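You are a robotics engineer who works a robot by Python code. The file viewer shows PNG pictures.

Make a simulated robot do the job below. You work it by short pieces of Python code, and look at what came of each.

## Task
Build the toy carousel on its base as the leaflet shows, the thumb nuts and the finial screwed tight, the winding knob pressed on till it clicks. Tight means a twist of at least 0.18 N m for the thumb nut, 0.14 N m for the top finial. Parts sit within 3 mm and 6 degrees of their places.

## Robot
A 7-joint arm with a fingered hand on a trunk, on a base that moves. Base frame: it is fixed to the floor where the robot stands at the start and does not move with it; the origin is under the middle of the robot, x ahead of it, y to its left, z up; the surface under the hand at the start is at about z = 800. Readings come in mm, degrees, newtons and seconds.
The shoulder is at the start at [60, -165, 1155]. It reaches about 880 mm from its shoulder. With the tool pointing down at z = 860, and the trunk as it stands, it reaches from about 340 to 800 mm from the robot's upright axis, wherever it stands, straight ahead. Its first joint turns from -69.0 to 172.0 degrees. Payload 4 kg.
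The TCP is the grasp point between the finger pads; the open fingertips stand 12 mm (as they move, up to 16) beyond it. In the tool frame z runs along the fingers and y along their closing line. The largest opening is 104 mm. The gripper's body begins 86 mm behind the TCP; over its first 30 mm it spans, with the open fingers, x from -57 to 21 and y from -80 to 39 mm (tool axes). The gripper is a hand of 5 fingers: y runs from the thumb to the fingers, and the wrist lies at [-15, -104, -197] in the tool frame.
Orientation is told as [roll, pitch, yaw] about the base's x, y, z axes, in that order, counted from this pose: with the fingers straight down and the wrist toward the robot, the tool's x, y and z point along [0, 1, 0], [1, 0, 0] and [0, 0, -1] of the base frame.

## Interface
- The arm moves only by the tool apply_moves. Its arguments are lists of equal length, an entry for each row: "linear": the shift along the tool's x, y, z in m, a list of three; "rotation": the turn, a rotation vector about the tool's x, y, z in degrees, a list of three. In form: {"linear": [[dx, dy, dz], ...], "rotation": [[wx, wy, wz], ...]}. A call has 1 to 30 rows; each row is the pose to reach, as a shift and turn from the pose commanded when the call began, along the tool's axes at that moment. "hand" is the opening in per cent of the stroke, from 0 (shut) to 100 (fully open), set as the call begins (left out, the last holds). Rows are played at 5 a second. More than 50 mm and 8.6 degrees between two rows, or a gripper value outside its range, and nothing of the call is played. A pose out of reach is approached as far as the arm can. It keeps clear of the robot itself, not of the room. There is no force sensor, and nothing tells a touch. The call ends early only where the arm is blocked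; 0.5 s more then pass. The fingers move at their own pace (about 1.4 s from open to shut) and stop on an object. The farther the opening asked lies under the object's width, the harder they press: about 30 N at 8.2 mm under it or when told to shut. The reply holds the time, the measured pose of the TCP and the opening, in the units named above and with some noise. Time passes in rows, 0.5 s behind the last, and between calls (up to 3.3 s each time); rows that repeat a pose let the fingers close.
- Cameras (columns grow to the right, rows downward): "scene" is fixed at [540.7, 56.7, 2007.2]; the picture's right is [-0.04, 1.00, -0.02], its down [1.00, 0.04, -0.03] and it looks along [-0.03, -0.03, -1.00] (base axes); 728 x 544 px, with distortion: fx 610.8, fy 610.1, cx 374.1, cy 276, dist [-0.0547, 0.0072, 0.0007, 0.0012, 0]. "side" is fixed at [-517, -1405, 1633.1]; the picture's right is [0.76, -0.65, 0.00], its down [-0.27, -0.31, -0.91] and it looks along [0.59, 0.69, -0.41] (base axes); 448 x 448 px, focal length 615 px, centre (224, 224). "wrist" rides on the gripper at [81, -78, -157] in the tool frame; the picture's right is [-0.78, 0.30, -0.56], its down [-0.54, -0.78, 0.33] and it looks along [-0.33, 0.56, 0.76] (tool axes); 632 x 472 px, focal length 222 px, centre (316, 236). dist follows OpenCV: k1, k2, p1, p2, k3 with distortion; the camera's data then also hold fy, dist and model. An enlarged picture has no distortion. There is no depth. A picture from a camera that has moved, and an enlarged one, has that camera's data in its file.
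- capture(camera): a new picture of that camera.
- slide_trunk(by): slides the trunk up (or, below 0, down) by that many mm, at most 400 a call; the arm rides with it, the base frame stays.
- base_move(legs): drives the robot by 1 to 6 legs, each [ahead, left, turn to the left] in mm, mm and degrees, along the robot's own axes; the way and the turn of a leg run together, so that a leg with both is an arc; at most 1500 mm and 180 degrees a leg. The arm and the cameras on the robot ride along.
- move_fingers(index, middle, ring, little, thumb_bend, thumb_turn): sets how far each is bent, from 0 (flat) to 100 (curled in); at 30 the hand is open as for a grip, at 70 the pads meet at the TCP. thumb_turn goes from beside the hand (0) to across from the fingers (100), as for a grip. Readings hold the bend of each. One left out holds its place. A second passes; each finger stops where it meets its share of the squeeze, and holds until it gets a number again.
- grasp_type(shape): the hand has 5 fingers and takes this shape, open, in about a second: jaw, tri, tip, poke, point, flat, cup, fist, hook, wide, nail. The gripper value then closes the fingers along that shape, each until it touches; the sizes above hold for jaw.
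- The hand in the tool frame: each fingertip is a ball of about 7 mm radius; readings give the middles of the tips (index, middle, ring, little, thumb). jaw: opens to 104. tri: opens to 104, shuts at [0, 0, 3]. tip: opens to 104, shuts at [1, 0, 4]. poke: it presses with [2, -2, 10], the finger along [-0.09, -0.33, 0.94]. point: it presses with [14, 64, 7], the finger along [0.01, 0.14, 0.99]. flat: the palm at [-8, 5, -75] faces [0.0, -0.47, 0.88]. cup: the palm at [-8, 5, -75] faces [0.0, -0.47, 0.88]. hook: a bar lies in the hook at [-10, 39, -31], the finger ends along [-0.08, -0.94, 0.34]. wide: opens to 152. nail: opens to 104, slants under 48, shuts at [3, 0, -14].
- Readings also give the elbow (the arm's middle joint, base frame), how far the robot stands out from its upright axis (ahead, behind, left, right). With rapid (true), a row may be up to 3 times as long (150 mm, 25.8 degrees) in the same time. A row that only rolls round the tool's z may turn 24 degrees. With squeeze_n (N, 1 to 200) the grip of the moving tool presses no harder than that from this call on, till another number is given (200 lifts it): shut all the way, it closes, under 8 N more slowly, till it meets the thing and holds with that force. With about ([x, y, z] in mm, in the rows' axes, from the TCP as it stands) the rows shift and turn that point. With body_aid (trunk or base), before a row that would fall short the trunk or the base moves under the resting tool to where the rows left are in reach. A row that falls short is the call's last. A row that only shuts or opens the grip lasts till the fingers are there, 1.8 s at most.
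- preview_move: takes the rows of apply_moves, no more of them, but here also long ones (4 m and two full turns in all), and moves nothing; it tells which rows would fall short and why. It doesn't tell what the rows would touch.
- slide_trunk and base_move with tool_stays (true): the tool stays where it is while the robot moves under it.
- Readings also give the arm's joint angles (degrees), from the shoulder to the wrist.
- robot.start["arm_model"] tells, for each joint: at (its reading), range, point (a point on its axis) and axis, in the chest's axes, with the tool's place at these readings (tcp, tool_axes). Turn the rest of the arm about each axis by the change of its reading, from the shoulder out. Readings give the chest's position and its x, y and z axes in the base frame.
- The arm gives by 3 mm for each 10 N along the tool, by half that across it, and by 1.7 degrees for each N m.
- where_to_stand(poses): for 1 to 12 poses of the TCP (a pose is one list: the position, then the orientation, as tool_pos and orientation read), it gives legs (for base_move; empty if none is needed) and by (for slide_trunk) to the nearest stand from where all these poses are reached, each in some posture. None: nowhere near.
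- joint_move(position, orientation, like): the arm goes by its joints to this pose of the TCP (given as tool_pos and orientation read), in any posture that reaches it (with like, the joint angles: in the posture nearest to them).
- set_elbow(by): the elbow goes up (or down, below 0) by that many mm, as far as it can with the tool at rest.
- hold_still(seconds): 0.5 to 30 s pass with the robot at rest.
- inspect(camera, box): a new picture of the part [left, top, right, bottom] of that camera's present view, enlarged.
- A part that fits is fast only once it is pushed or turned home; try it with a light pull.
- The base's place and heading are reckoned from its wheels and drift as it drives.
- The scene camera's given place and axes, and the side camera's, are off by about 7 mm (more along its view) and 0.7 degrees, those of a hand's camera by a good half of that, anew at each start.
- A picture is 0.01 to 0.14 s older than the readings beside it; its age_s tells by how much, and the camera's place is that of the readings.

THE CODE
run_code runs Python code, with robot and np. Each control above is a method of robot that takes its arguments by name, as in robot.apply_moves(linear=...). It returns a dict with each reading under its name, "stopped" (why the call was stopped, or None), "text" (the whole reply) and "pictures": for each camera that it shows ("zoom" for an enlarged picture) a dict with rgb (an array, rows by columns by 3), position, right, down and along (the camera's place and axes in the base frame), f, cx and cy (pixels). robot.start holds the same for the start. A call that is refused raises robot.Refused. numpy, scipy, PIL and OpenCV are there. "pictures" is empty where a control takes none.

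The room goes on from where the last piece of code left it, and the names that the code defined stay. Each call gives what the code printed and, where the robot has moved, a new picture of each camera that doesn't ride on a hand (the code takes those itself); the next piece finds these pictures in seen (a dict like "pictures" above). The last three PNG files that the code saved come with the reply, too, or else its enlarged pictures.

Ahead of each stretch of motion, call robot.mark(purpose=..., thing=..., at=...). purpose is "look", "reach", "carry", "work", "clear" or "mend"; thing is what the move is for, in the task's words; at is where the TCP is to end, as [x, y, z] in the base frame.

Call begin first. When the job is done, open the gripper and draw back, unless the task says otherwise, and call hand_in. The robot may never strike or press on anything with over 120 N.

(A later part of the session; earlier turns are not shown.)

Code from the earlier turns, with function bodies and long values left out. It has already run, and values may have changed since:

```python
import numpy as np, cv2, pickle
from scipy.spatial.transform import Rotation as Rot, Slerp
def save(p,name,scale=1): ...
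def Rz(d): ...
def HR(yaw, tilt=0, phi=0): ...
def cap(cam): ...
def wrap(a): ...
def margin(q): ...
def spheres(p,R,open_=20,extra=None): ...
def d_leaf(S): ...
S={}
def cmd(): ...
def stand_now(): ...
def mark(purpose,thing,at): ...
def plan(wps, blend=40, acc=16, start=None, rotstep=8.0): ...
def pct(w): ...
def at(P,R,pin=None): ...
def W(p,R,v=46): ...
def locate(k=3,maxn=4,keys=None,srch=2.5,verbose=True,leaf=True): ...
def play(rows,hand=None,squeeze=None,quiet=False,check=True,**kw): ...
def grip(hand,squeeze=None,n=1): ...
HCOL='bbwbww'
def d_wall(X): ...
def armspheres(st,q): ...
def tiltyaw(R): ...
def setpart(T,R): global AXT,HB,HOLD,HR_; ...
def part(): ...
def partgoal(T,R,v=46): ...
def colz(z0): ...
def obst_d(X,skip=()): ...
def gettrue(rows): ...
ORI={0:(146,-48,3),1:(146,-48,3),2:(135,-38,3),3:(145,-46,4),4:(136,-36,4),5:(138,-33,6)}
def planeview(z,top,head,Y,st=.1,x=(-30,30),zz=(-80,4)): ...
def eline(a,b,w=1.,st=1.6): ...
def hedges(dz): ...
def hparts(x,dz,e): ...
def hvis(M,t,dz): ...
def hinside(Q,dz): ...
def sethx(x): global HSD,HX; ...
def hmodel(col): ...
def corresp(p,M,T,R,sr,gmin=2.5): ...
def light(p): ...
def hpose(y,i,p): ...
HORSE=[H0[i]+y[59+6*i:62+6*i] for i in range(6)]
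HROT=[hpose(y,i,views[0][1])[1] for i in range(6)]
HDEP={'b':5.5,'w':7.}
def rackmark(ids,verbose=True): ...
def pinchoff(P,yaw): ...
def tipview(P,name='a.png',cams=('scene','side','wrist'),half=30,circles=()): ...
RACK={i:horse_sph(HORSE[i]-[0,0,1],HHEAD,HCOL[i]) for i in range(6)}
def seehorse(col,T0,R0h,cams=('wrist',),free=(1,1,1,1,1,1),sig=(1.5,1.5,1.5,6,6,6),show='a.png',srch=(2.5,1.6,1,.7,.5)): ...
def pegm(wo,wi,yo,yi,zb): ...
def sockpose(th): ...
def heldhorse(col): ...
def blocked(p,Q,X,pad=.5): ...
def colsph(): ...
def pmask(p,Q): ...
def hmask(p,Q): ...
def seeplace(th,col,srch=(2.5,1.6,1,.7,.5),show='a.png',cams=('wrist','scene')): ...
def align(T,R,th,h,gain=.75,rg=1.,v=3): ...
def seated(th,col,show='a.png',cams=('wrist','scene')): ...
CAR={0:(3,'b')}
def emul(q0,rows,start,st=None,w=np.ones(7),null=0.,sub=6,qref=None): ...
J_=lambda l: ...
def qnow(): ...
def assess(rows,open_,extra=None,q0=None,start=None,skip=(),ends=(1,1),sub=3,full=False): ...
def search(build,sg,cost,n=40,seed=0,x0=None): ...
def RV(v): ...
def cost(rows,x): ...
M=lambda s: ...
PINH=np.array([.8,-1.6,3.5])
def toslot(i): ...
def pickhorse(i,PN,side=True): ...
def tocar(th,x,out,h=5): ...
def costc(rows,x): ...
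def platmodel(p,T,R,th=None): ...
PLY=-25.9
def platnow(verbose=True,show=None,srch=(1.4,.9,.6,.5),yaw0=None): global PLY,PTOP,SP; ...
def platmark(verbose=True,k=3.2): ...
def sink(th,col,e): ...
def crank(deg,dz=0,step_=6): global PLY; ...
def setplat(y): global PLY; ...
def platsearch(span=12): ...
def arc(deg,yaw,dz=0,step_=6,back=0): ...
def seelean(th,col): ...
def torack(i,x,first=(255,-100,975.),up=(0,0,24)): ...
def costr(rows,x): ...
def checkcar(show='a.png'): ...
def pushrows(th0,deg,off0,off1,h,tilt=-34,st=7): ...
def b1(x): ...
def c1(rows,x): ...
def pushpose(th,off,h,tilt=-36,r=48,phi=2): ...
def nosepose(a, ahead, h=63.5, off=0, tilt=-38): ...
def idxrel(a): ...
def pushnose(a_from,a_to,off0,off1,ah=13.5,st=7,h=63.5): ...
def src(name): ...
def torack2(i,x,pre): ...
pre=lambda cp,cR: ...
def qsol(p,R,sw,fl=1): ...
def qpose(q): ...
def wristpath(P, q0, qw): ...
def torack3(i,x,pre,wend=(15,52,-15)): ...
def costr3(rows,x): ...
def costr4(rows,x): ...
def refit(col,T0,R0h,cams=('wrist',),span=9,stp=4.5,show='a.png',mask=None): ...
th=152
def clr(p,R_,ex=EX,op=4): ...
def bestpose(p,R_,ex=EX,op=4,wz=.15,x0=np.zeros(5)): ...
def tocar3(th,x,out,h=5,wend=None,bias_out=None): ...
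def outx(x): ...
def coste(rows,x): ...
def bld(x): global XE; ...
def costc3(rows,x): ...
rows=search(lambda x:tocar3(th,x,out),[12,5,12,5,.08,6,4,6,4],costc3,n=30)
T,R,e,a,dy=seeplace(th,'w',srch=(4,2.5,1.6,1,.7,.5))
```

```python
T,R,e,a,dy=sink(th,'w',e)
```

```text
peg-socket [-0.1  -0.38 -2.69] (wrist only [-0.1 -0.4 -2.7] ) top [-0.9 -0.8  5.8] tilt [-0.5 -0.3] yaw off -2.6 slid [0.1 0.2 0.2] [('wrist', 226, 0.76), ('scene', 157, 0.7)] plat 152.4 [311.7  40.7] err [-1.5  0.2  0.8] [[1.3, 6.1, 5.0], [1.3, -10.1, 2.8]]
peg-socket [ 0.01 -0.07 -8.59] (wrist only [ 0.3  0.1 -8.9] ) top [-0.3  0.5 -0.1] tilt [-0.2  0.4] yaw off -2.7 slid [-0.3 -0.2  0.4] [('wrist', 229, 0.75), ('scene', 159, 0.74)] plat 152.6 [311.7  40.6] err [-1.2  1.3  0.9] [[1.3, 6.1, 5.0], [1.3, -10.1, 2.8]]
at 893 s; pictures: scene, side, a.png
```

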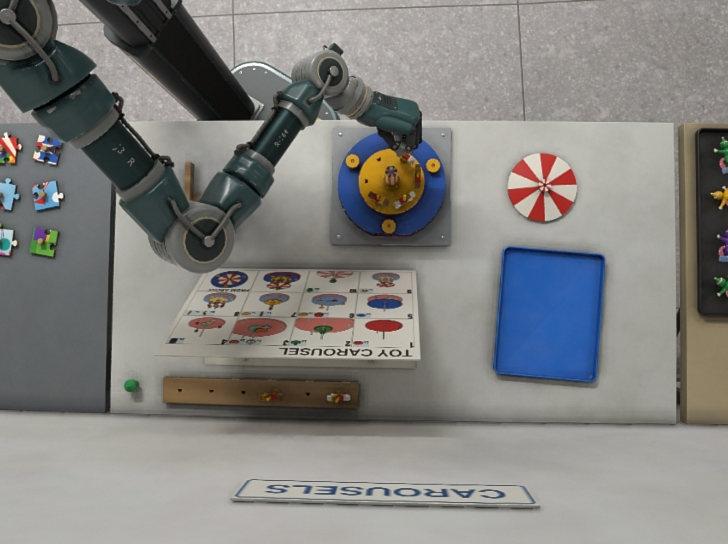

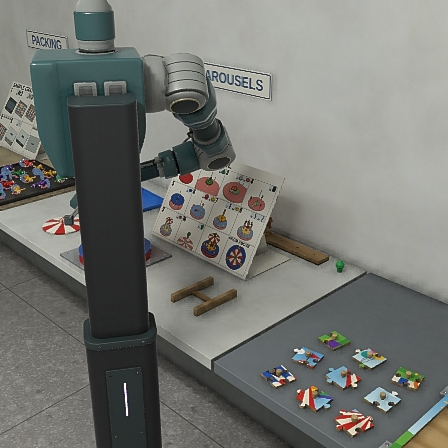

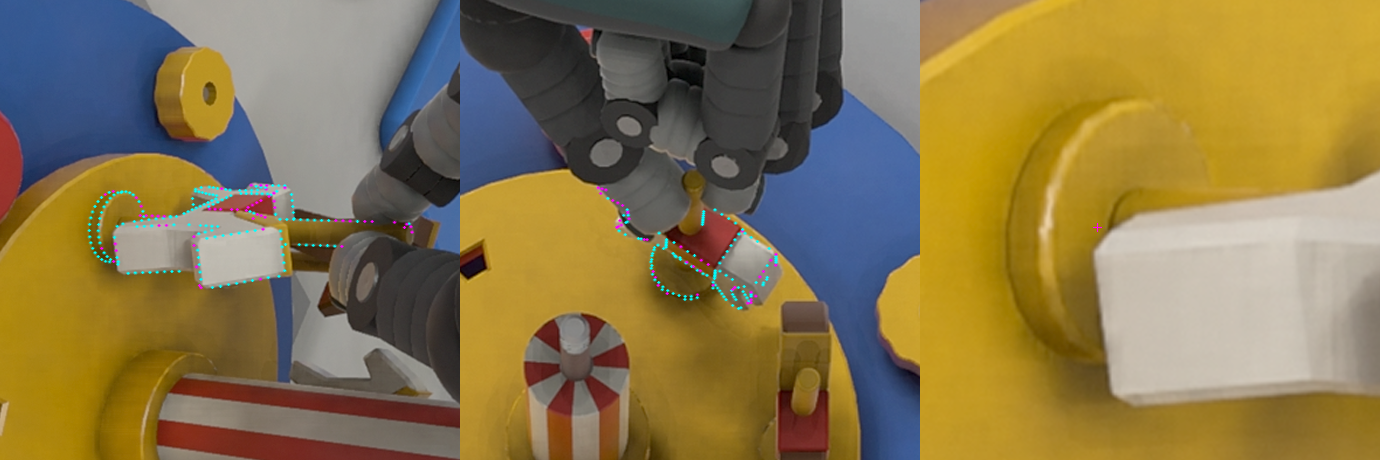

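```python
mark('clear','horse',cmd()[0]); grip(pct(20)); S['inhand']=None; seated(th,'w')
RACK.pop(4,None); print(PLY); j=int(round(wrap(152.5-PLY)/60))%6; CAR[4]=(j,'w'); setplat(PLY); print(CAR,RACK.keys())
S['bias']=(np.array([-.9,-.7,2.2]),np.eye(3)); S['preq']=None
pre=lambda cp,cR:[(cp+[-3,0,22],cR,16),(cp+[-22,-30,40],cR,34)]
i=3; x=np.array([60,-4,89,-20,0,8,-8,3,30,-5,-20,-3.]); rows=torack3(i,x,pre); o=assess(rows,20,ends=(2,4),full=True)
rows=search(lambda x:torack3(i,x,pre),[10,6,10,6,.08,3,3,1,6,4,6,4],costr4,n=30,x0=x); o=assess(rows,20,ends=(2,4),full=True)
```

```text
t 894.2 p [268.4  63.6 923. ] err [-0.4  0.2  0.6] [-0.  -0.  -0.2] w 21.4 q [49, 22, -101, 105, -10, -78, 51] 
horse at 153: top [-0.3 -0.1  0.5] collar [-0.4 -0.2  0.5] tilt [0.1 0.1] yaw -2.8 [('wrist', 237, 0.75), ('scene', 136, 0.61)]
152.6
{0: (3, 'b'), 2: (4, 'w'), 1: (5, 'b'), 4: (0, 'w')} dict_keys([3, 5])
p4:7/99 p4:18/99 p4:33/99 col:50/99 spin:63/99 spin:89/99 studR:116/99 stand:125/99 stand:112/99 stand:103/99 leaf:98/99 leaf:75/99 leaf:61/99 leaf:54/99 leaf:37/99 leaf:35/99 leaf:39/99 leaf:53/83 leaf:59/31 leaf:46/45 leaf:42/40 strut:42/35 strut:25/30 strut:18/25 h3:19/21 h3:10/21 h3:6/21 h3:1/21 h3:1/21
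n 29 arm 21 margin 0 dq 22 q [69, 65, -139, 60, 47, 46, -26] elbow [ 579. -410. 1312.] miss 4
search cost 37.1 [ 38.6  -4.5  80.  -30.8  -0.3   6.5   0.8   5.   28.9  -8.7 -40.5   6.6]
p4:7/99 p4:18/99 p4:33/99 col:50/99 spin:59/99 spin:78/99 studR:103/99 deck:119/99 stand:110/99 stand:98/99 stand:93/99 leaf:88/99 leaf:70/99 leaf:68/99 leaf:55/99 leaf:45/99 leaf:37/99 leaf:40/99 leaf:54/76 leaf:52/54 leaf:39/44 leaf:39/38 strut:36/33 strut:26/27 strut:21/22 h3:19/20 h3:10/20 h3:6/20 h3:1/20 h3:1/20
n 30 arm 20 margin 12 dq 19 q [61, 67, -124, 60, 35, 43, -21] elbow [ 575. -431. 1302.] miss 4
at 894 s; pictures: scene, side, a.png
```

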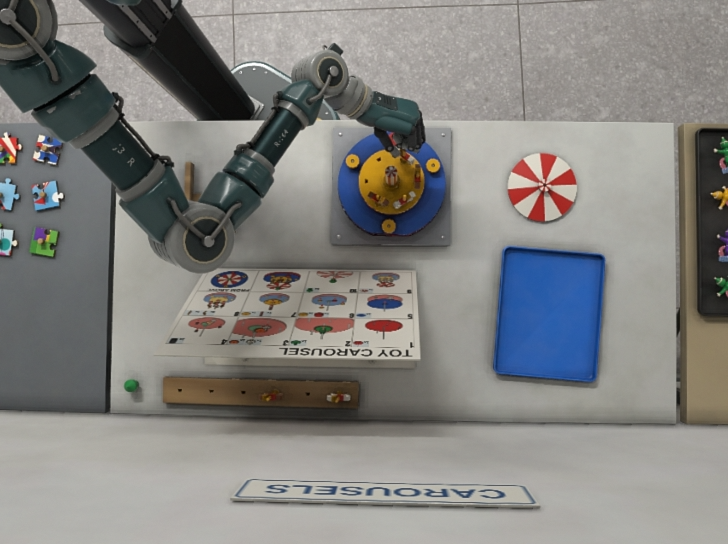

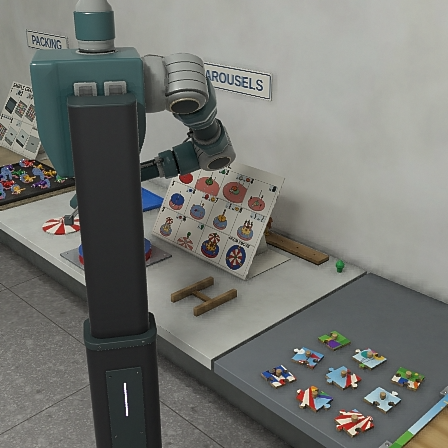

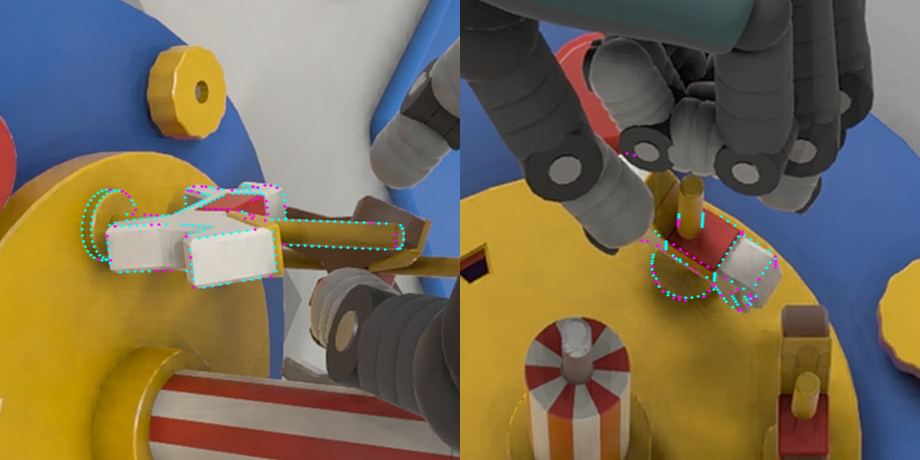

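```python
R=HR(*ORI[i]); PN=HORSE[i]-[0,0,HDEP[HCOL[i]]]; G=W(at(PN,R,PINH),R)[0]
mark('reach','horse',G); play(rows)
locate(leaf=False,verbose=False); rackmark([3,5]); rackmark([3]); print(pinchoff(PN,ORI[i][0]).round(1)); tipview(PN,cams=('scene','wrist'))
```

```text
t 901.4 p [ 733.  -165.4  886.3] err [-0.3 -1.   2. ] [-0.3 -0.1 -0.2] w 20.8 q [58, 69, -118, 62, 29, 41, -18] 
  rack seen [(3, [1.1, 0.0, -2.3], (239, 0.65)), (5, [0.9, 0.0, 0.6], (76, 0.61))] err [-0.5 -0.4  1.8]
  rack seen [(3, [0.1, 0.0, -0.4], (247, 0.79))] err [-0.9 -2.   2.9]
[-0.8  1.   0.8]
at 901 s; pictures: scene, side, a.png
```

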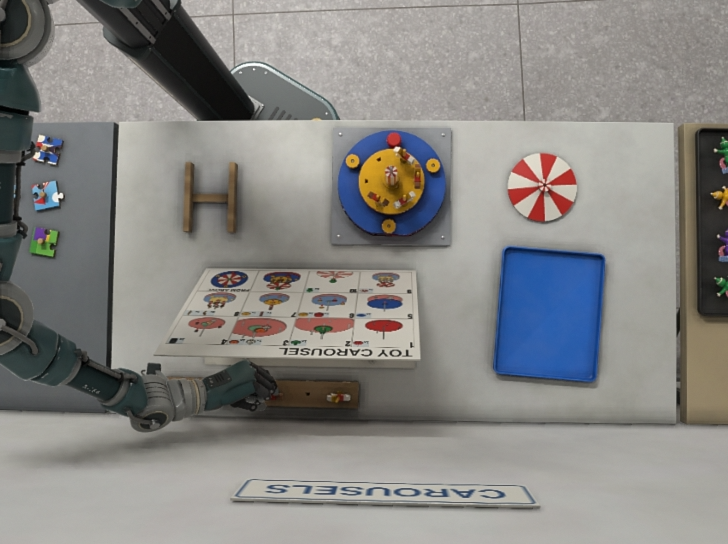

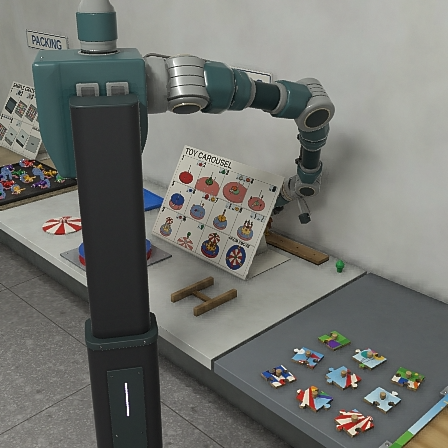

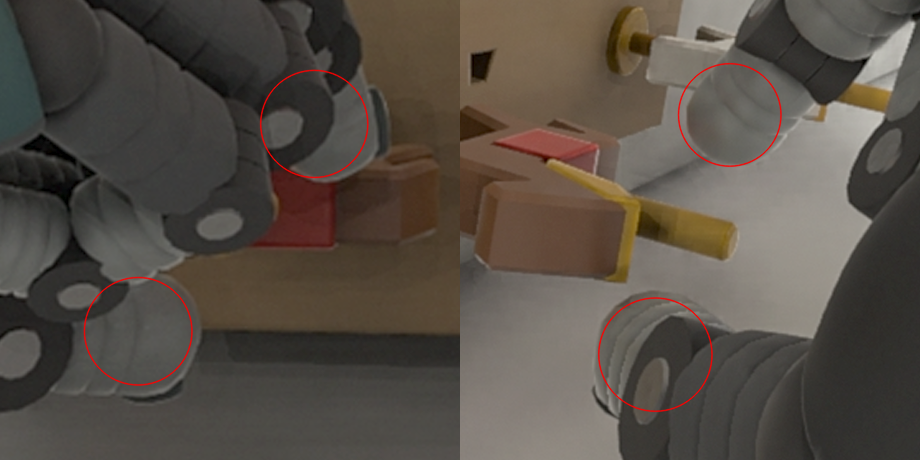

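```python
try: pickhorse(3,PN,side=False)
except RuntimeError as ex: print('EXC',ex)
T0,_=part(); T,R,sd,info=refit('b',T0,HROT[3],span=6,stp=6); print(T-HORSE[3],tiltyaw(R),sd,info)
```

```text
gripped [-0.3 -0.7  0.3] (array([-0.5, -0.3]), -84.7) [('wrist', 241, 0.78), ('scene', 46, 0.57)] [[0.7, 6.4, 4.4], [0.2, -9.7, 3.4]] pole off the pinch [ 1.  -0.6 -0.9] depth 5.8
lifted [-1.7 -0.9 22.1] slid [-0.3  0.5  0.1] (array([-4.8,  3. ]), -84.4) [('wrist', 235, 0.78), ('scene', 47, 0.57)] [[0.8, 5.3, 3.8], [0.2, -9.7, 3.4]]
207 [ 0.   0.5 -0.2] (array([-4.9,  3. ]), -84.4) [('wrist', 246, 0.84)]
203 [ 0.   0.4 -0.2] (array([-4.9,  3. ]), -84.4) [('wrist', 247, 0.82)]
201 [-0.   0.1 -0. ] (array([-4.9,  2.9]), -84.4) [('wrist', 245, 0.82)]
123 [-0.1 -0.8  0.2] (array([-5.7, -1.7]), -84.1) [('wrist', 202, 0.61)]
[-1.71 -0.68 21.98] (array([-4.9,  3. ]), -84.4) [0.17 0.55 0.25 0.26 0.12 0.25] [('wrist', 247, 0.81)]
at 905 s; pictures: scene, side, b.png, a.png
```

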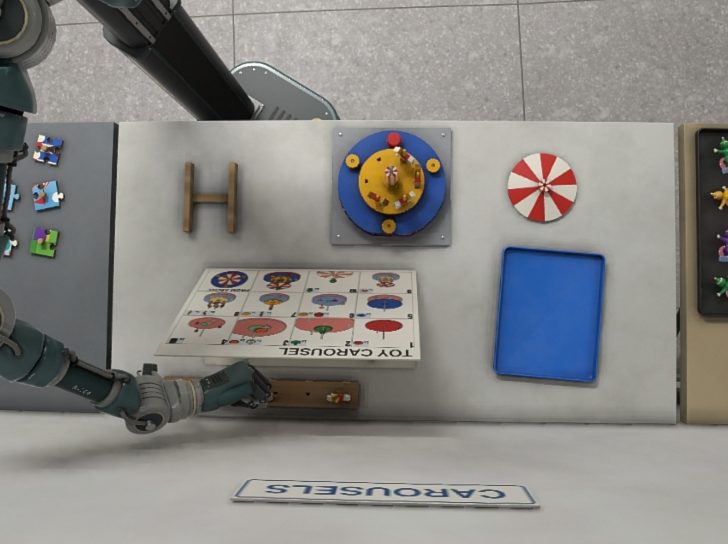

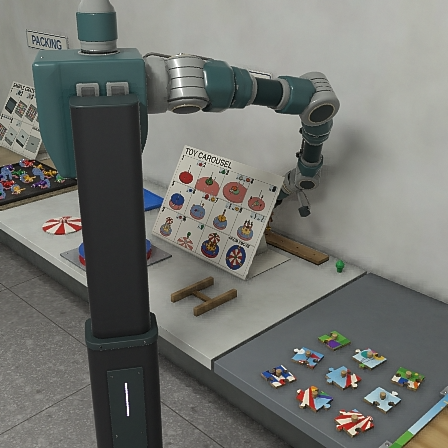

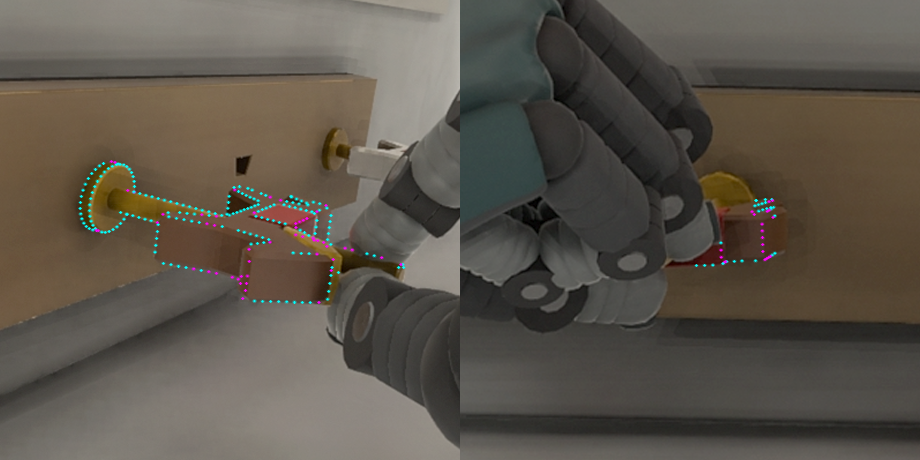

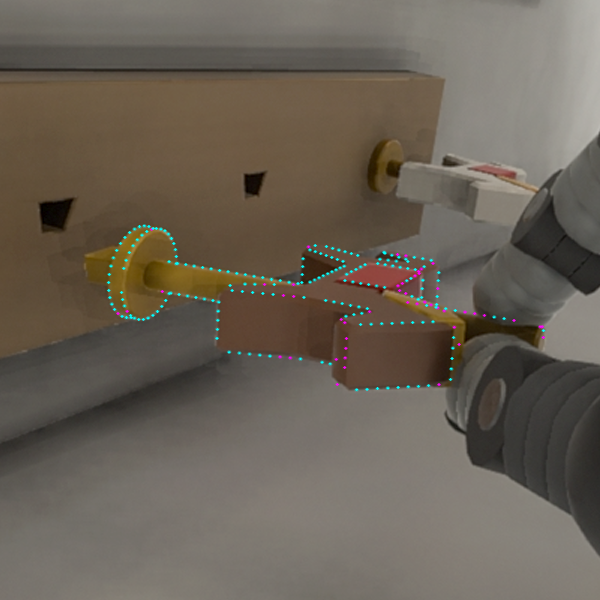

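```python
setpart(T,R); EX=heldhorse('b'); th=212; print(RACK.keys(),S['inhand'])
K,a=sockpose(th); S['bias']=(np.zeros(3),np.eye(3)); g_=partgoal(K+[0,0,87],Rz(a+90)); print(K,a,g_[0])
for sw in (40,60,80,100,120):
    for fl in (0,1):
        q=qsol(g_[0],g_[1],sw,fl); print(sw,q.round(),margin(q).min().round())
S['bias']=(np.array([-.7,-.8,2.5]),np.eye(3)); BCAR=np.array([-1.2,.8,1.]); APP=(16,8,18); VIA=(280,-90,955)
out=lambda cp,cR:[(cp+[0,-30,12],cR,30),(cp+[-3,-130,26],cR,42),(np.array([712,-408,945.]),cR,44)]
S['preq']=None; x=np.array([-15,2,55,-5,0,0,0,0,0.]); rows=tocar3(th,x,out); print(S['preq'].round()); o=assess(rows,4,EX,ends=(1,5),full=True)
```

```text
dict_keys([5]) b
[271.25  14.78 852.6 ] 212.6 [269.02  13.77 936.96]
40 [  1.  31. -35. 111.  58. -43. -97.] 33.0
40 [   1.   31.  -35.  111. -122.   43.   83.] 33.0
60 [ 15.  43. -56. 111.  56. -28. -81.] 33.0
60 [  15.   43.  -56.  111. -124.   28.   99.] 33.0
80 [ 37.  48. -83. 111.  38. -16. -50.] 33.0
80 [  37.   48.  -83.  111. -142.   16.  130.] 22.0
100 [  60.   46. -112.  111.  -23.  -13.   23.] 33.0
100 [  60.   46. -112.  111.  157.   13. -157.] 7.0
120 [  78.   37. -136.  111.  -54.  -24.   66.] 11.0
120 [  78.   37. -136.  111.  126.   24. -114.] 11.0
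[  54.   95. -127.   71.   29.   60.  -30.]
strut:24/19 strut:20/20 strut:28/22 wall:38/25 wall:43/30 leaf:45/38 table:62/52 fin:64/87 leaf:57/99 leaf:63/99 leaf:68/99 leaf:58/99 leaf:40/99 leaf:41/99 stand:50/99 stand:50/99 stand:57/99 table:68/99 table:70/99 deck:58/99 studR:42/99 studR:28/99 plat:24/99 plat:20/99 plat:16/99 plat:10/99 plat:4/99 plat:4/99 plat:4/99
n 29 arm 20 margin 15 dq 23 q [35, 48, -80, 112, 40, -18, -53] elbow [ 529. -384. 1184.] miss 6
at 905 s; pictures: none, as the robot has not moved
```

```python
def costc3(rows,x):
    o=assess(rows,4,EX,ends=(3,6)); return o['n']+2*max(0,20-o['hand'][0])+max(0,12-o['m'])+.7*max(0,o['dq']-14)+.03*max(0,-x[3]-10)+.1*max(0,20-abs(o['q'][5]))
out=lambda cp,cR:[(cp+[0,-30,16],cR,30),(cp+[-3,-130,30],cR,42),(np.array([712,-408,945.]),cR,44)]; S['preq']=None
rows=search(lambda x:tocar3(th,x,out),[12,5,12,5,.1,6,4,10,6],costc3,n=40,x0=x); o=assess(rows,4,EX,ends=(1,5),full=True)
Q=emul(qnow(),rows,cmd()); print(Q[::2].round().astype(int))
```

```text
search cost 30.4 [ -5.9  15.   81.7  -4.4   0.1  -7.8 -13.    2.3  -5.8]
strut:25/19 strut:21/20 strut:28/22 wall:38/25 wall:42/29 leaf:43/38 leaf:63/52 fin:65/86 leaf:58/99 leaf:66/99 leaf:65/99 leaf:49/99 leaf:24/99 leaf:23/99 leaf:38/99 stand:56/99 stand:57/99 table:62/99 table:62/99 deck:60/99 deck:42/99 studR:30/99 studR:23/99 plat:22/99 plat:20/99 plat:16/99 plat:10/99 plat:4/99 plat:4/99 plat:4/99
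n 30 arm 20 margin 16 dq 12 q [39, 49, -86, 112, 33, -16, -43] elbow [ 537. -373. 1197.] miss 6
[[  62   74 -118   67   25   39  -15]
 [  63   81 -119   71   23   41  -16]
 [  60   88 -121   72   24   48  -21]
 [  56   95 -125   73   27   56  -28]
 [  55  105 -126   90   28   49  -31]
 [  55  111 -129  108   32   38  -36]
 [  60  107 -130  116   34   26  -43]
 [  67   97 -131  120   37   14  -50]
 [  65   86 -126  125   48    3  -66]
 [  60   72 -115  127   48  -11  -68]
 [  68   57 -119  124   56  -18  -73]
 [  51   55  -99  121   41  -18  -54]
 [  37   51  -83  118   30  -19  -42]
 [  39   49  -85  114   32  -17  -43]
 [  40   49  -86  112   33  -16  -43]]
at 905 s; pictures: none, as the robot has not moved
```

```python
x=np.array([-5.9,10,66,-4.4,.1,-7.8,-8,2.3,-5.8]); rows=tocar3(th,x,out); o=assess(rows,4,EX,ends=(1,5),full=True)
assert o['m']>9 and o['dq']<20
mark('carry','horse',rows[-1][0]); play(rows)
T,R,e,a,dy=seeplace(th,'b',srch=(5,4,3,2,1.3,.8,.5))
```

```text
strut:25/19 strut:21/20 strut:29/23 wall:39/26 leaf:42/30 leaf:46/39 fin:60/56 leaf:64/94 leaf:58/99 leaf:69/99 leaf:62/99 leaf:47/99 leaf:28/99 leaf:39/99 stand:52/99 stand:52/99 stand:61/99 table:65/99 table:65/99 deck:49/99 studR:36/99 studR:24/99 plat:23/99 plat:20/99 plat:16/99 plat:10/99 plat:4/99 plat:4/99 plat:4/99
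n 29 arm 20 margin 15 dq 15 q [38, 49, -84, 112, 35, -16, -46] elbow [ 535. -377. 1193.] miss 6
t 911.2 p [269.2  12.9 936.3] err [-1.  -0.1  0.4] [ 0.2  0.  -0. ] w 2.1 q [37, 48, -84, 111, 36, -15, -48] 
peg-socket [ 1.37 -0.01  5.01] (wrist only [ 1.4 -0.2  5.2] ) top [-1.4 -0.2 13.5] tilt [-2.  -0.1] yaw off 0.6 slid [-0.2  0.6 -0.6] [('wrist', 245, 0.76), ('scene', 155, 0.65)] plat 152.2 [311.7  40.6] err [-2.6  0.3  1.6] [[0.8, 5.3, 3.8], [0.2, -9.7, 3.4]]
at 911 s; pictures: scene, side, a.png
```

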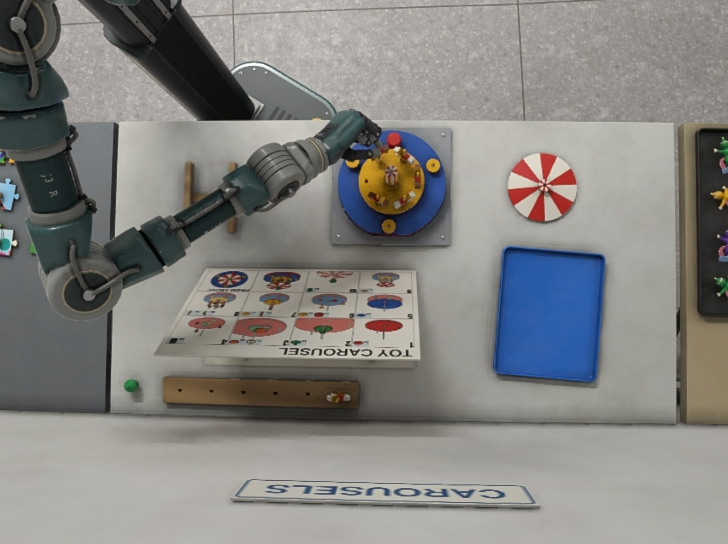

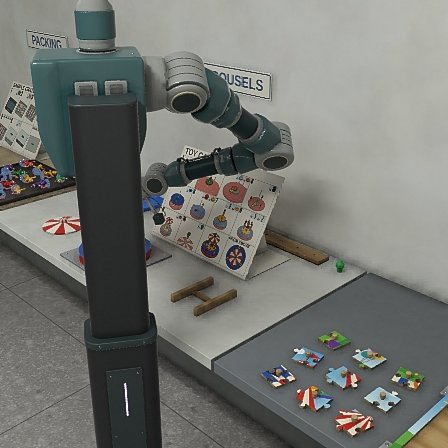

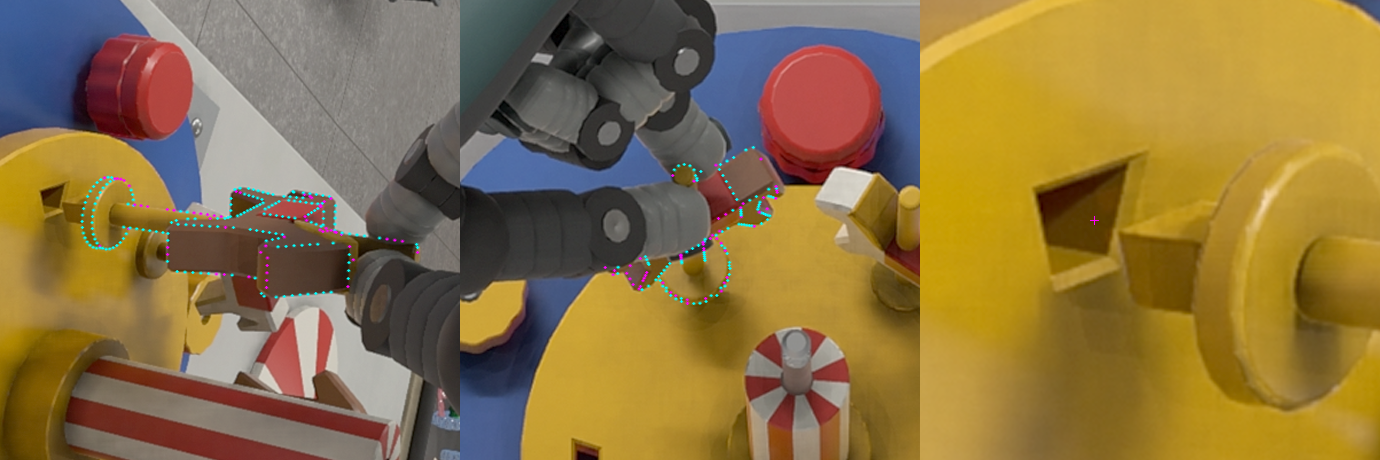

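```python
align(T,R,th,2.3,gain=.7,rg=.85); T,R,e,a,dy=seeplace(th,'b')
```

```text
peg-socket [ 0.65 -0.02  2.35] (wrist only [0.6 0.3 2.1] ) top [ 0.2 -0.2 10.8] tilt [-0.3 -0.1] yaw off -0.4 slid [ 0.1 -0.4  0.2] [('wrist', 241, 0.78), ('scene', 148, 0.64)] plat 152.6 [311.7  40.6] err [-1.6  0.3  1.4] [[0.8, 5.3, 3.8], [0.2, -9.7, 3.4]]
at 912 s; pictures: scene, side, a.png
```

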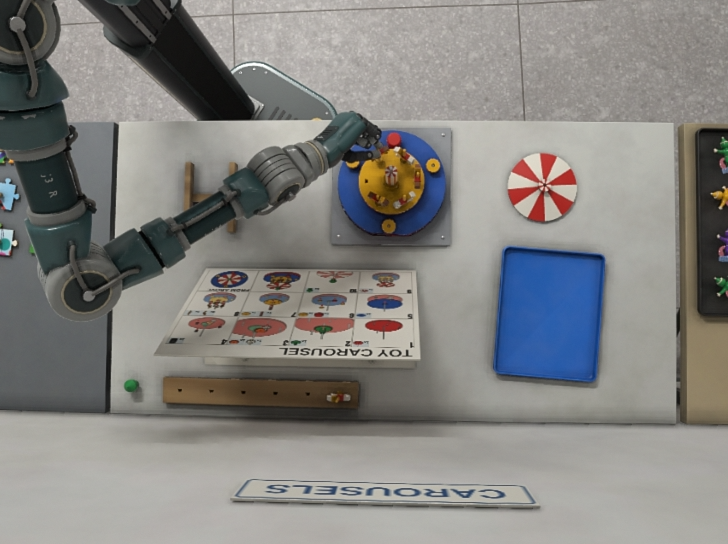

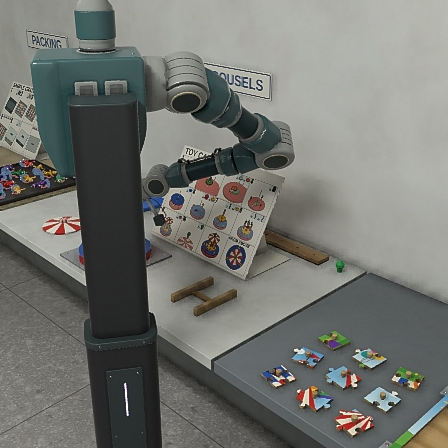

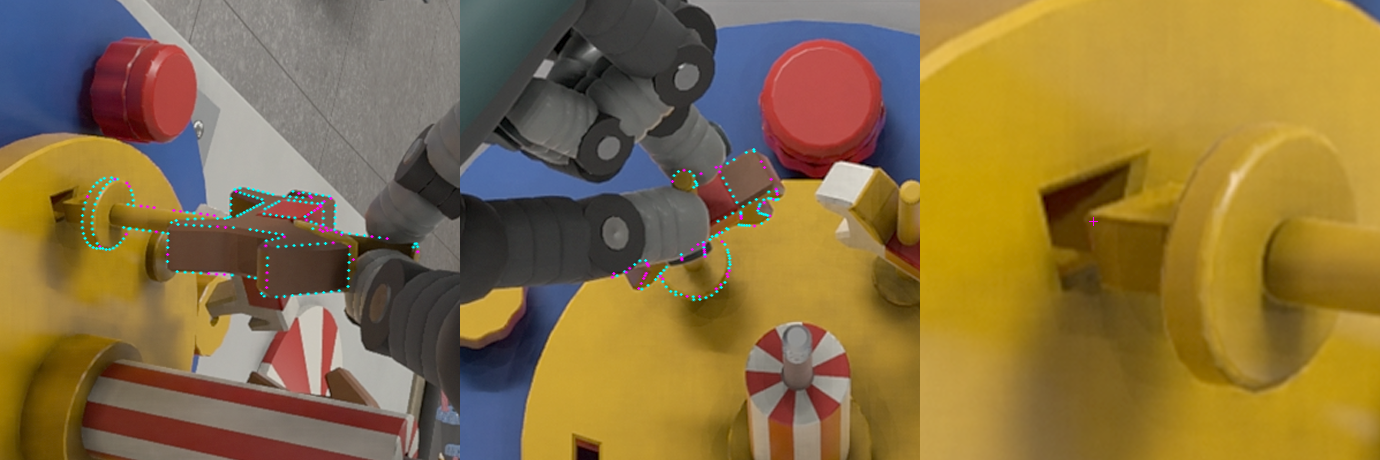

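```python
T,R,e,a,dy=sink(th,'b',e)
```

```text
peg-socket [-0.1  -0.34 -3.47] (wrist only [-0.  -0.2 -3.5] ) top [-0.7 -0.2  5. ] tilt [-0.4  0.1] yaw off 0.0 slid [-0.   0.2 -0.1] [('wrist', 240, 0.76), ('scene', 141, 0.62)] plat 152.4 [311.7  40.6] err [-2.2  0.1  1.2] [[0.8, 5.3, 3.8], [0.2, -9.7, 3.4]]
  platform in the hand camera [ 0.7  -0.84 -0.8 ] [('wrist', 77, 0.64)] [0.12 0.36 0.32]
peg-socket [ 0.83 -0.41 -8.74] (wrist only [ 0.9 -0.5 -8.7] ) top [ 0.4  0.7 -0.3] tilt [-0.3  0.8] yaw off 0.0 slid [-0.1  0.3  0.3] [('wrist', 240, 0.78), ('scene', 142, 0.49)] plat 152.9 [311.7  40.6] err [-1.   0.3  1.2] [[0.8, 5.3, 3.8], [-0.7, -9.6, 2.4]]
at 915 s; pictures: scene, side, a.png
```

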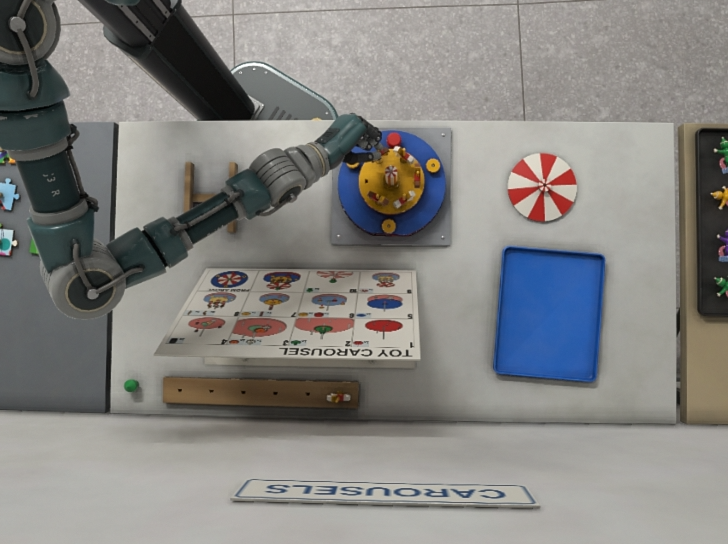

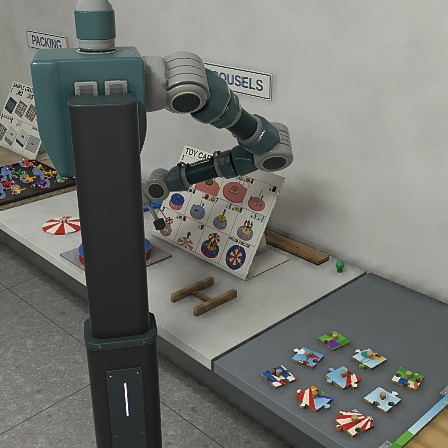

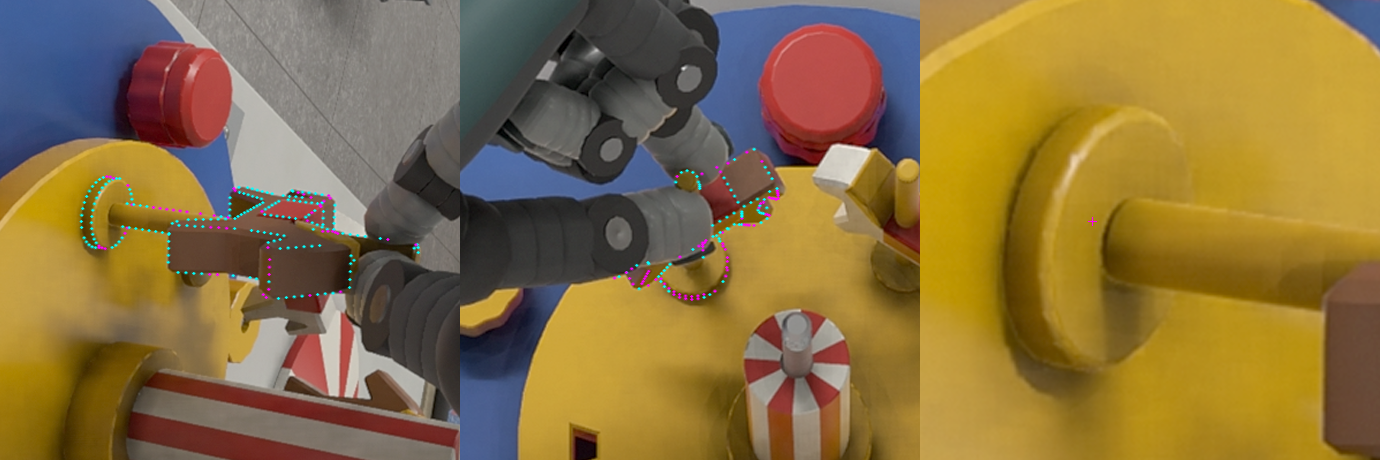

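```python
mark('clear','horse',cmd()[0]); grip(pct(20)); S['inhand']=None; seated(th,'b')
j=int(round(wrap(212.5-PLY)/60))%6; CAR[3]=(j,'b'); setplat(PLY); print(CAR,RACK.keys(),tiltyaw(HROT[5]),HORSE[5])
S['bias']=(np.zeros(3),np.eye(3)); K,a=sockpose(272); y5=tiltyaw(HROT[5])[1]
for ori in [(138,-33,6),(135,-30,6),(145,-40,6),(140,-36,6),(142,-38,4)]:
    R=HR(*ori); PN=HORSE[5]-[0,0,7]; G=at(PN,R,PINH); d=obst_d(spheres(G,R,20),('h5',)); s=''
    for sw in (100,115,130,145):
        q=qsol(G,R,sw); 
        if q is None: continue
        X=armspheres(stand_now(),q); s+=' sw%d:%d/%d m%d q6 %d'%(sw,d_leaf(X),d_wall(X),margin(q).min(),q[5])
    print(ori,{k:round(v) for k,v in sorted(d.items(),key=lambda kv:kv[1])[:3]},s)
    R2=Rz(a+90-y5)@R; G2=at(K+[0,0,73.5-7],R2,PINH); d=obst_d(spheres(G2,R2,20)); s=''
    for sw in (60,80,100,120,140):
        for fl in(0,1):
            q=qsol(G2,R2,sw,fl); X=armspheres(stand_now(),q)
            if margin(q).min()>10: s+=' sw%d %s l%d'%(sw,q[4:].round().astype(int).tolist(),d_leaf(X))
    print('   car',{k:round(v) for k,v in sorted(d.items(),key=lambda kv:kv[1])[:4]},s)
```

```text
t 916.1 p [271.2  13.1 921.8] err [ 0.5 -0.  -0.4] [ 0.   0.  -0.1] w 23.9 q [37, 48, -85, 108, 37, -11, -48] 
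horse at 213: top [ 0.5 -0.1 -0.7] collar [ 1.  -0.7 -0.7] tilt [-0.4  0.4] yaw 0.4 [('wrist', 250, 0.7), ('scene', 157, 0.52)]
{0: (3, 'b'), 2: (4, 'w'), 1: (5, 'b'), 4: (0, 'w'), 3: (1, 'b')} dict_keys([5]) (array([-0. ,  0.1]), -87.8) [730.12 -36.63 889.03]
(138, -33, 6) {'h5': 5, 'strut': 16, 'wall': 31}  sw100:22/21 m49 q6 33 sw115:28/25 m49 q6 29 sw130:31/21 m28 q6 28 sw145:33/17 m8 q6 30
   car {'p0': 17, 'col': 20, 'p3': 20, 'spin': 28}  sw60 [91, -83, -143] l116 sw60 [-89, 83, 37] l116 sw80 [105, -69, -145] l120 sw80 [-75, 69, 35] l120 sw100 [122, -56, -151] l131 sw100 [-58, 56, 29] l131 sw120 [-35, 46, 16] l132
(135, -30, 6) {'h5': 5, 'strut': 18, 'leaf': 28}  sw100:25/19 m49 q6 33 sw115:31/22 m49 q6 29 sw130:34/22 m27 q6 28 sw145:36/17 m7 q6 29
   car {'p0': 17, 'p3': 20, 'col': 21, 'spin': 29}  sw60 [89, -82, -137] l116 sw60 [-91, 82, 43] l116 sw80 [103, -68, -139] l121 sw80 [-77, 68, 41] l121 sw100 [120, -55, -145] l139 sw100 [-60, 55, 35] l139 sw120 [142, -44, -157] l140 sw120 [-38, 44, 23] l141
(145, -40, 6) {'h5': 5, 'strut': 19, 'wall': 30}  sw100:14/23 m47 q6 35 sw115:22/20 m47 q6 33 sw130:26/16 m31 q6 33 sw145:29/13 m11 q6 36
   car {'p0': 14, 'col': 19, 'p3': 22, 'spin': 27}  sw60 [95, -86, -156] l110 sw60 [-85, 86, 24] l110 sw80 [111, -73, -159] l109 sw80 [-69, 73, 21] l110 sw100 [-52, 62, 14] l110 sw120 [-30, 53, 2] l112
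(140, -36, 6) {'h5': 5, 'strut': 13, 'wall': 32}  sw100:18/24 m50 q6 32 sw115:23/27 m50 q6 29 sw130:28/21 m29 q6 29 sw145:29/18 m9 q6 31
   car {'p0': 16, 'col': 20, 'p3': 21, 'spin': 28}  sw60 [92, -84, -147] l116 sw60 [-88, 84, 33] l116 sw80 [107, -70, -150] l118 sw80 [-73, 70, 30] l118 sw100 [125, -58, -157] l122 sw100 [-55, 58, 23] l122 sw120 [-33, 48, 11] l124
(142, -38, 4) {'h5': 5, 'strut': 19, 'wall': 27}  sw100:17/20 m46 q6 36 sw115:25/17 m46 q6 34 sw130:29/13 m31 q6 34 sw145:32/10 m11 q6 36
   car {'p0': 14, 'col': 19, 'p3': 22, 'spin': 27}  sw60 [95, -87, -152] l112 sw60 [-85, 87, 28] l112 sw80 [110, -73, -155] l112 sw80 [-70, 73, 25] l112 sw100 [-52, 62, 18] l112 sw120 [-31, 53, 6] l115
at 916 s; pictures: scene, side, a.png
```

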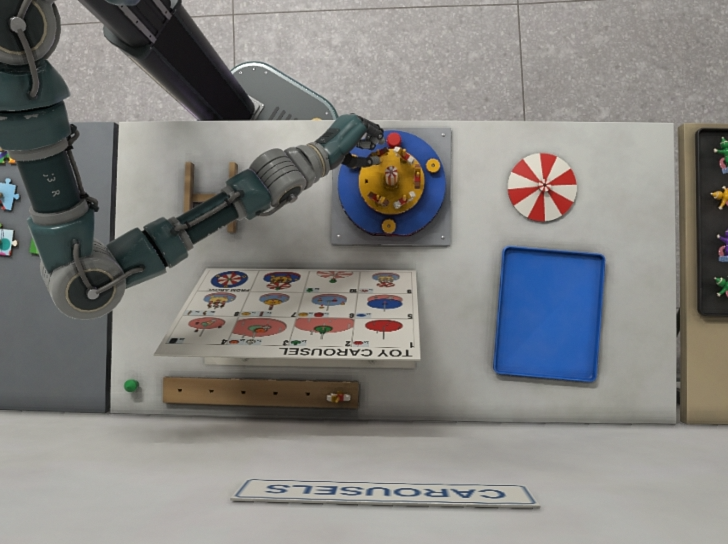

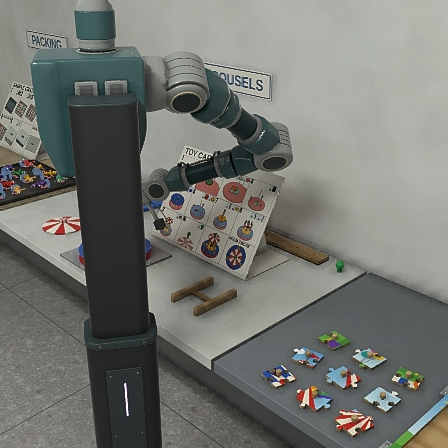

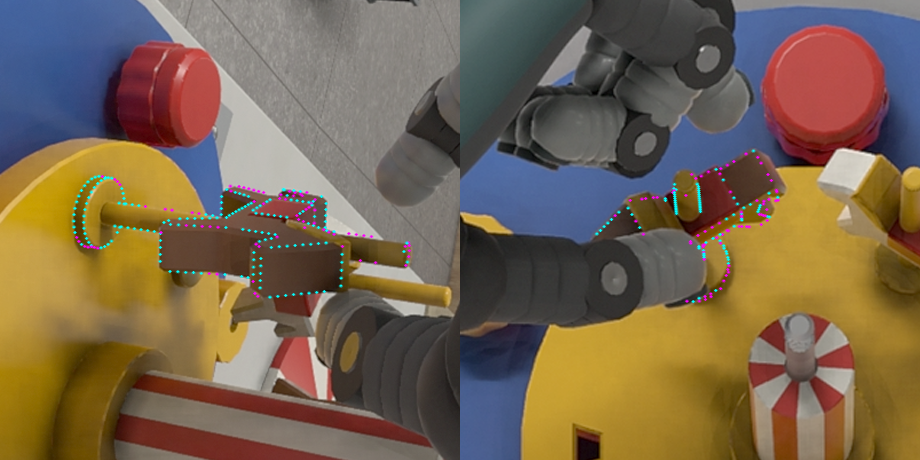

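```python
S['bias']=(np.array([-.8,-1.,2.8]),np.eye(3)); S['preq']=None; i=5
pre=lambda cp,cR:[(cp+[-2,-1,22],cR,16),(cp+[0,-35,40],cR,34)]
def torack4(i,x,pre):
    cp,cR=cmd(); R=HR(*ORI[i]); PN=HORSE[i]-[0,0,HDEP[HCOL[i]]]; G=W(at(PN,R,PINH),R)[0]; w=pre(cp,cR)
    if S.get('preq') is None: S['preq']=emul(qnow(),plan(w,blend=12,acc=14),cmd())[-1]
    qa=S['preq']; M=np.array([712+x[5],-388,925+x[6]])
    P=np.array([w[-1][0],[430+x[2],-270,935+x[3]],[530+x[0],-412,940+x[1]],M]); s=np.r_[0,np.cumsum(np.linalg.norm(np.diff(P,axis=0),axis=1))]; s/=s[-1]
    o=wristpath(P,qa,[qa[4:]+(np.array([-10+x[10],48+x[11],10-x[10]])-qa[4:])*u for u in s**(1+x[4])])
    w=w+[(p,R_,46) for q,p,R_ in o[1:-1]]+[(M,R,46),(G+[x[8],-110,34+x[9]],RV([x[12],x[13],x[14]])@R,44),(G+[x[7],-12,30],R,36),(G+[0,0,12],R,18),(G,R,8)]
    rows=plan(w,blend=[14,30,90,110,50,40,16,6],acc=14); return rows+[rows[-1]]
x=np.zeros(15); x[7]=2; x[8]=4; rows=torack4(i,x,pre); o=assess(rows,20,ends=(2,4),full=True)
def costr5(rows,x):
    o=assess(rows,20,ends=(2,4),skip=('h5',)); q=o['q']; return o['n']*.5+2*max(0,22-o['hand'][0])+2*max(0,24-o['arm'])+max(0,12-o['m'])+.7*max(0,o['dq']-14)+30*(q[5]<0)+.05*max(0,-x[3]-10)+.05*np.abs(x[12:]).sum()
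rows=search(lambda x:torack4(i,x,pre),[10,6,10,6,.08,3,3,1,3,3,7,4,2,2,1.5],costr5,n=60,x0=x); o=assess(rows,20,ends=(2,4),full=True)
```

```text
p3:6/99 p3:18/99 p3:39/99 p3:59/99 p3:89/99 deck:123/99 stand:130/99 stand:116/99 stand:108/99 leaf:94/99 leaf:73/99 leaf:61/99 leaf:66/99 leaf:50/99 leaf:35/99 leaf:40/92 leaf:48/65 leaf:46/45 leaf:39/39 strut:32/34 strut:20/30 leaf:27/25 leaf:17/23 leaf:20/22 strut:20/22 h5:14/22 h5:8/23 h5:5/23 h5:4/23 h5:4/23
n 30 arm 22 margin 19 dq 24 q [67, 52, -121, 51, 9, 29, 23] elbow [ 572. -337. 1290.] miss 3
search cost 27.2 [-38.1   2.6   0.5   3.2   0.2  -2.8  -1.8  -0.4  -0.9  -3.4  10.9  10.1  -0.2  -2.    3.5]
p3:6/99 p3:18/99 p3:39/99 p3:60/99 p3:91/99 deck:125/99 stand:131/99 stand:117/99 stand:110/99 leaf:97/99 leaf:81/99 leaf:79/99 leaf:82/99 leaf:62/99 leaf:37/99 leaf:37/99 leaf:47/71 leaf:45/49 leaf:38/43 strut:32/39 strut:16/36 strut:22/33 leaf:21/31 leaf:21/30 strut:20/27 strut:16/26 h5:9/25 h5:5/26 h5:4/26 h5:4/26
n 30 arm 26 margin 18 dq 12 q [55, 54, -94, 51, -23, 30, 40] elbow [ 565. -364. 1260.] miss 3
at 916 s; pictures: none, as the robot has not moved
```

```python
def fine(rows,op,ex=None,skip=(),n=4,start=None):
    P=[start or cmd()]+list(rows); out=[]
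    for a_,b_ in zip(P[:-1],P[1:]):
        sl=Slerp([0,1],Rot.from_matrix([a_[1],b_[1]])); m=[]
        for s in np.arange(1,n+1)/n:
            d=obst_d(spheres(a_[0]+(b_[0]-a_[0])*s+S['bias'][0],sl(s).as_matrix(),op,ex),skip); k=min(d,key=d.get); m.append((d[k],k))
        out.append(min(m))
    return out
print(' '.join('%s:%d'%(k,d) for d,k in fine(rows,20,skip=('h5',))))
print([ (r[0].round().tolist()) for r in rows[18:]])
import types
print(src('obst_d')); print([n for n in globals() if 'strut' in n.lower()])
```

```text
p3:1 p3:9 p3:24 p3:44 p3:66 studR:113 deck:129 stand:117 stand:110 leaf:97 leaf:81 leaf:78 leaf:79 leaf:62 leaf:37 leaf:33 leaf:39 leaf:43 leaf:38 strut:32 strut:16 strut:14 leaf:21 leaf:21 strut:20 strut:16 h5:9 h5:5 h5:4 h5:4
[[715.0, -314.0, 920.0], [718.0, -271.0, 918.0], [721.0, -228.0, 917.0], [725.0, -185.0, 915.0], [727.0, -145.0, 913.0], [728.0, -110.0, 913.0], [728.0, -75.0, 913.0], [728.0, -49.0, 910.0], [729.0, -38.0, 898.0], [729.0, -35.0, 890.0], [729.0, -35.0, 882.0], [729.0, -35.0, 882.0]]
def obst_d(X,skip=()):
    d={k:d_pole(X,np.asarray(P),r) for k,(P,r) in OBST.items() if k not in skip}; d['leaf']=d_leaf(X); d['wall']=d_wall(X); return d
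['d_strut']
at 916 s; pictures: none, as the robot has not moved
```

```python
x=np.array([-38.1,2.6,.5,3.2,.2,6,-1.8,1.5,3,-3.4,10.9,10.1,-.2,-2,3.]); rows=torack4(i,x,pre); o=assess(rows,20,ends=(2,4),full=True); f=fine(rows,20,skip=('h5',)); print(' '.join('%s:%d'%(k,d) for d,k in f))
assert min(f[3:-5])[0]>15 and o['arm']>19 and o['m']>10
R=HR(*ORI[i]); PN=HORSE[i]-[0,0,HDEP[HCOL[i]]]; G=W(at(PN,R,PINH),R)[0]
mark('reach','horse',G); play(rows[:-4])
locate(leaf=False,verbose=False); rackmark([5]); rackmark([5]); print(pinchoff(PN,ORI[i][0]).round(1)); tipview(PN,cams=('scene','wrist'),half=45); save(cap('wrist')['rgb'],'b.png')
```

```text
p3:6/99 p3:18/99 p3:40/99 p3:60/99 p3:92/99 deck:126/99 stand:130/99 stand:117/99 stand:110/99 leaf:96/99 leaf:80/99 leaf:80/99 leaf:81/99 leaf:60/99 leaf:36/99 leaf:39/96 leaf:50/65 leaf:52/43 leaf:44/36 strut:38/33 strut:22/31 strut:25/29 leaf:23/29 leaf:23/27 strut:22/25 h5:15/24 h5:9/25 h5:5/26 h5:4/26 h5:4/26
n 30 arm 25 margin 18 dq 12 q [56, 54, -95, 51, -22, 30, 39] elbow [ 566. -363. 1262.] miss 3
p3:1 p3:9 p3:24 p3:44 p3:67 studR:114 deck:130 stand:117 stand:110 leaf:96 leaf:80 leaf:77 leaf:79 leaf:60 leaf:36 leaf:34 leaf:41 leaf:48 leaf:44 strut:38 strut:22 strut:19 leaf:23 leaf:23 strut:22 h5:15 h5:9 h5:5 h5:4 h5:4
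t 921.8 p [729.2 -49.5 910.7] err [-0.9 -0.5  0.2] [-0.3 -0.2 -0.1] w 23.8 q [65, 61, -107, 61, -18, 26, 40] 
  rack seen [(5, [0.3, 0.0, -2.0], (238, 0.76))] err [-1.8 -0.3  1.7]
  rack seen [(5, [0.0, 0.0, -0.0], (237, 0.74))] err [-1.8 -0.2  1.6]
[-9.   9.4 26.9]
at 922 s; pictures: scene, side, a.png, b.png
```

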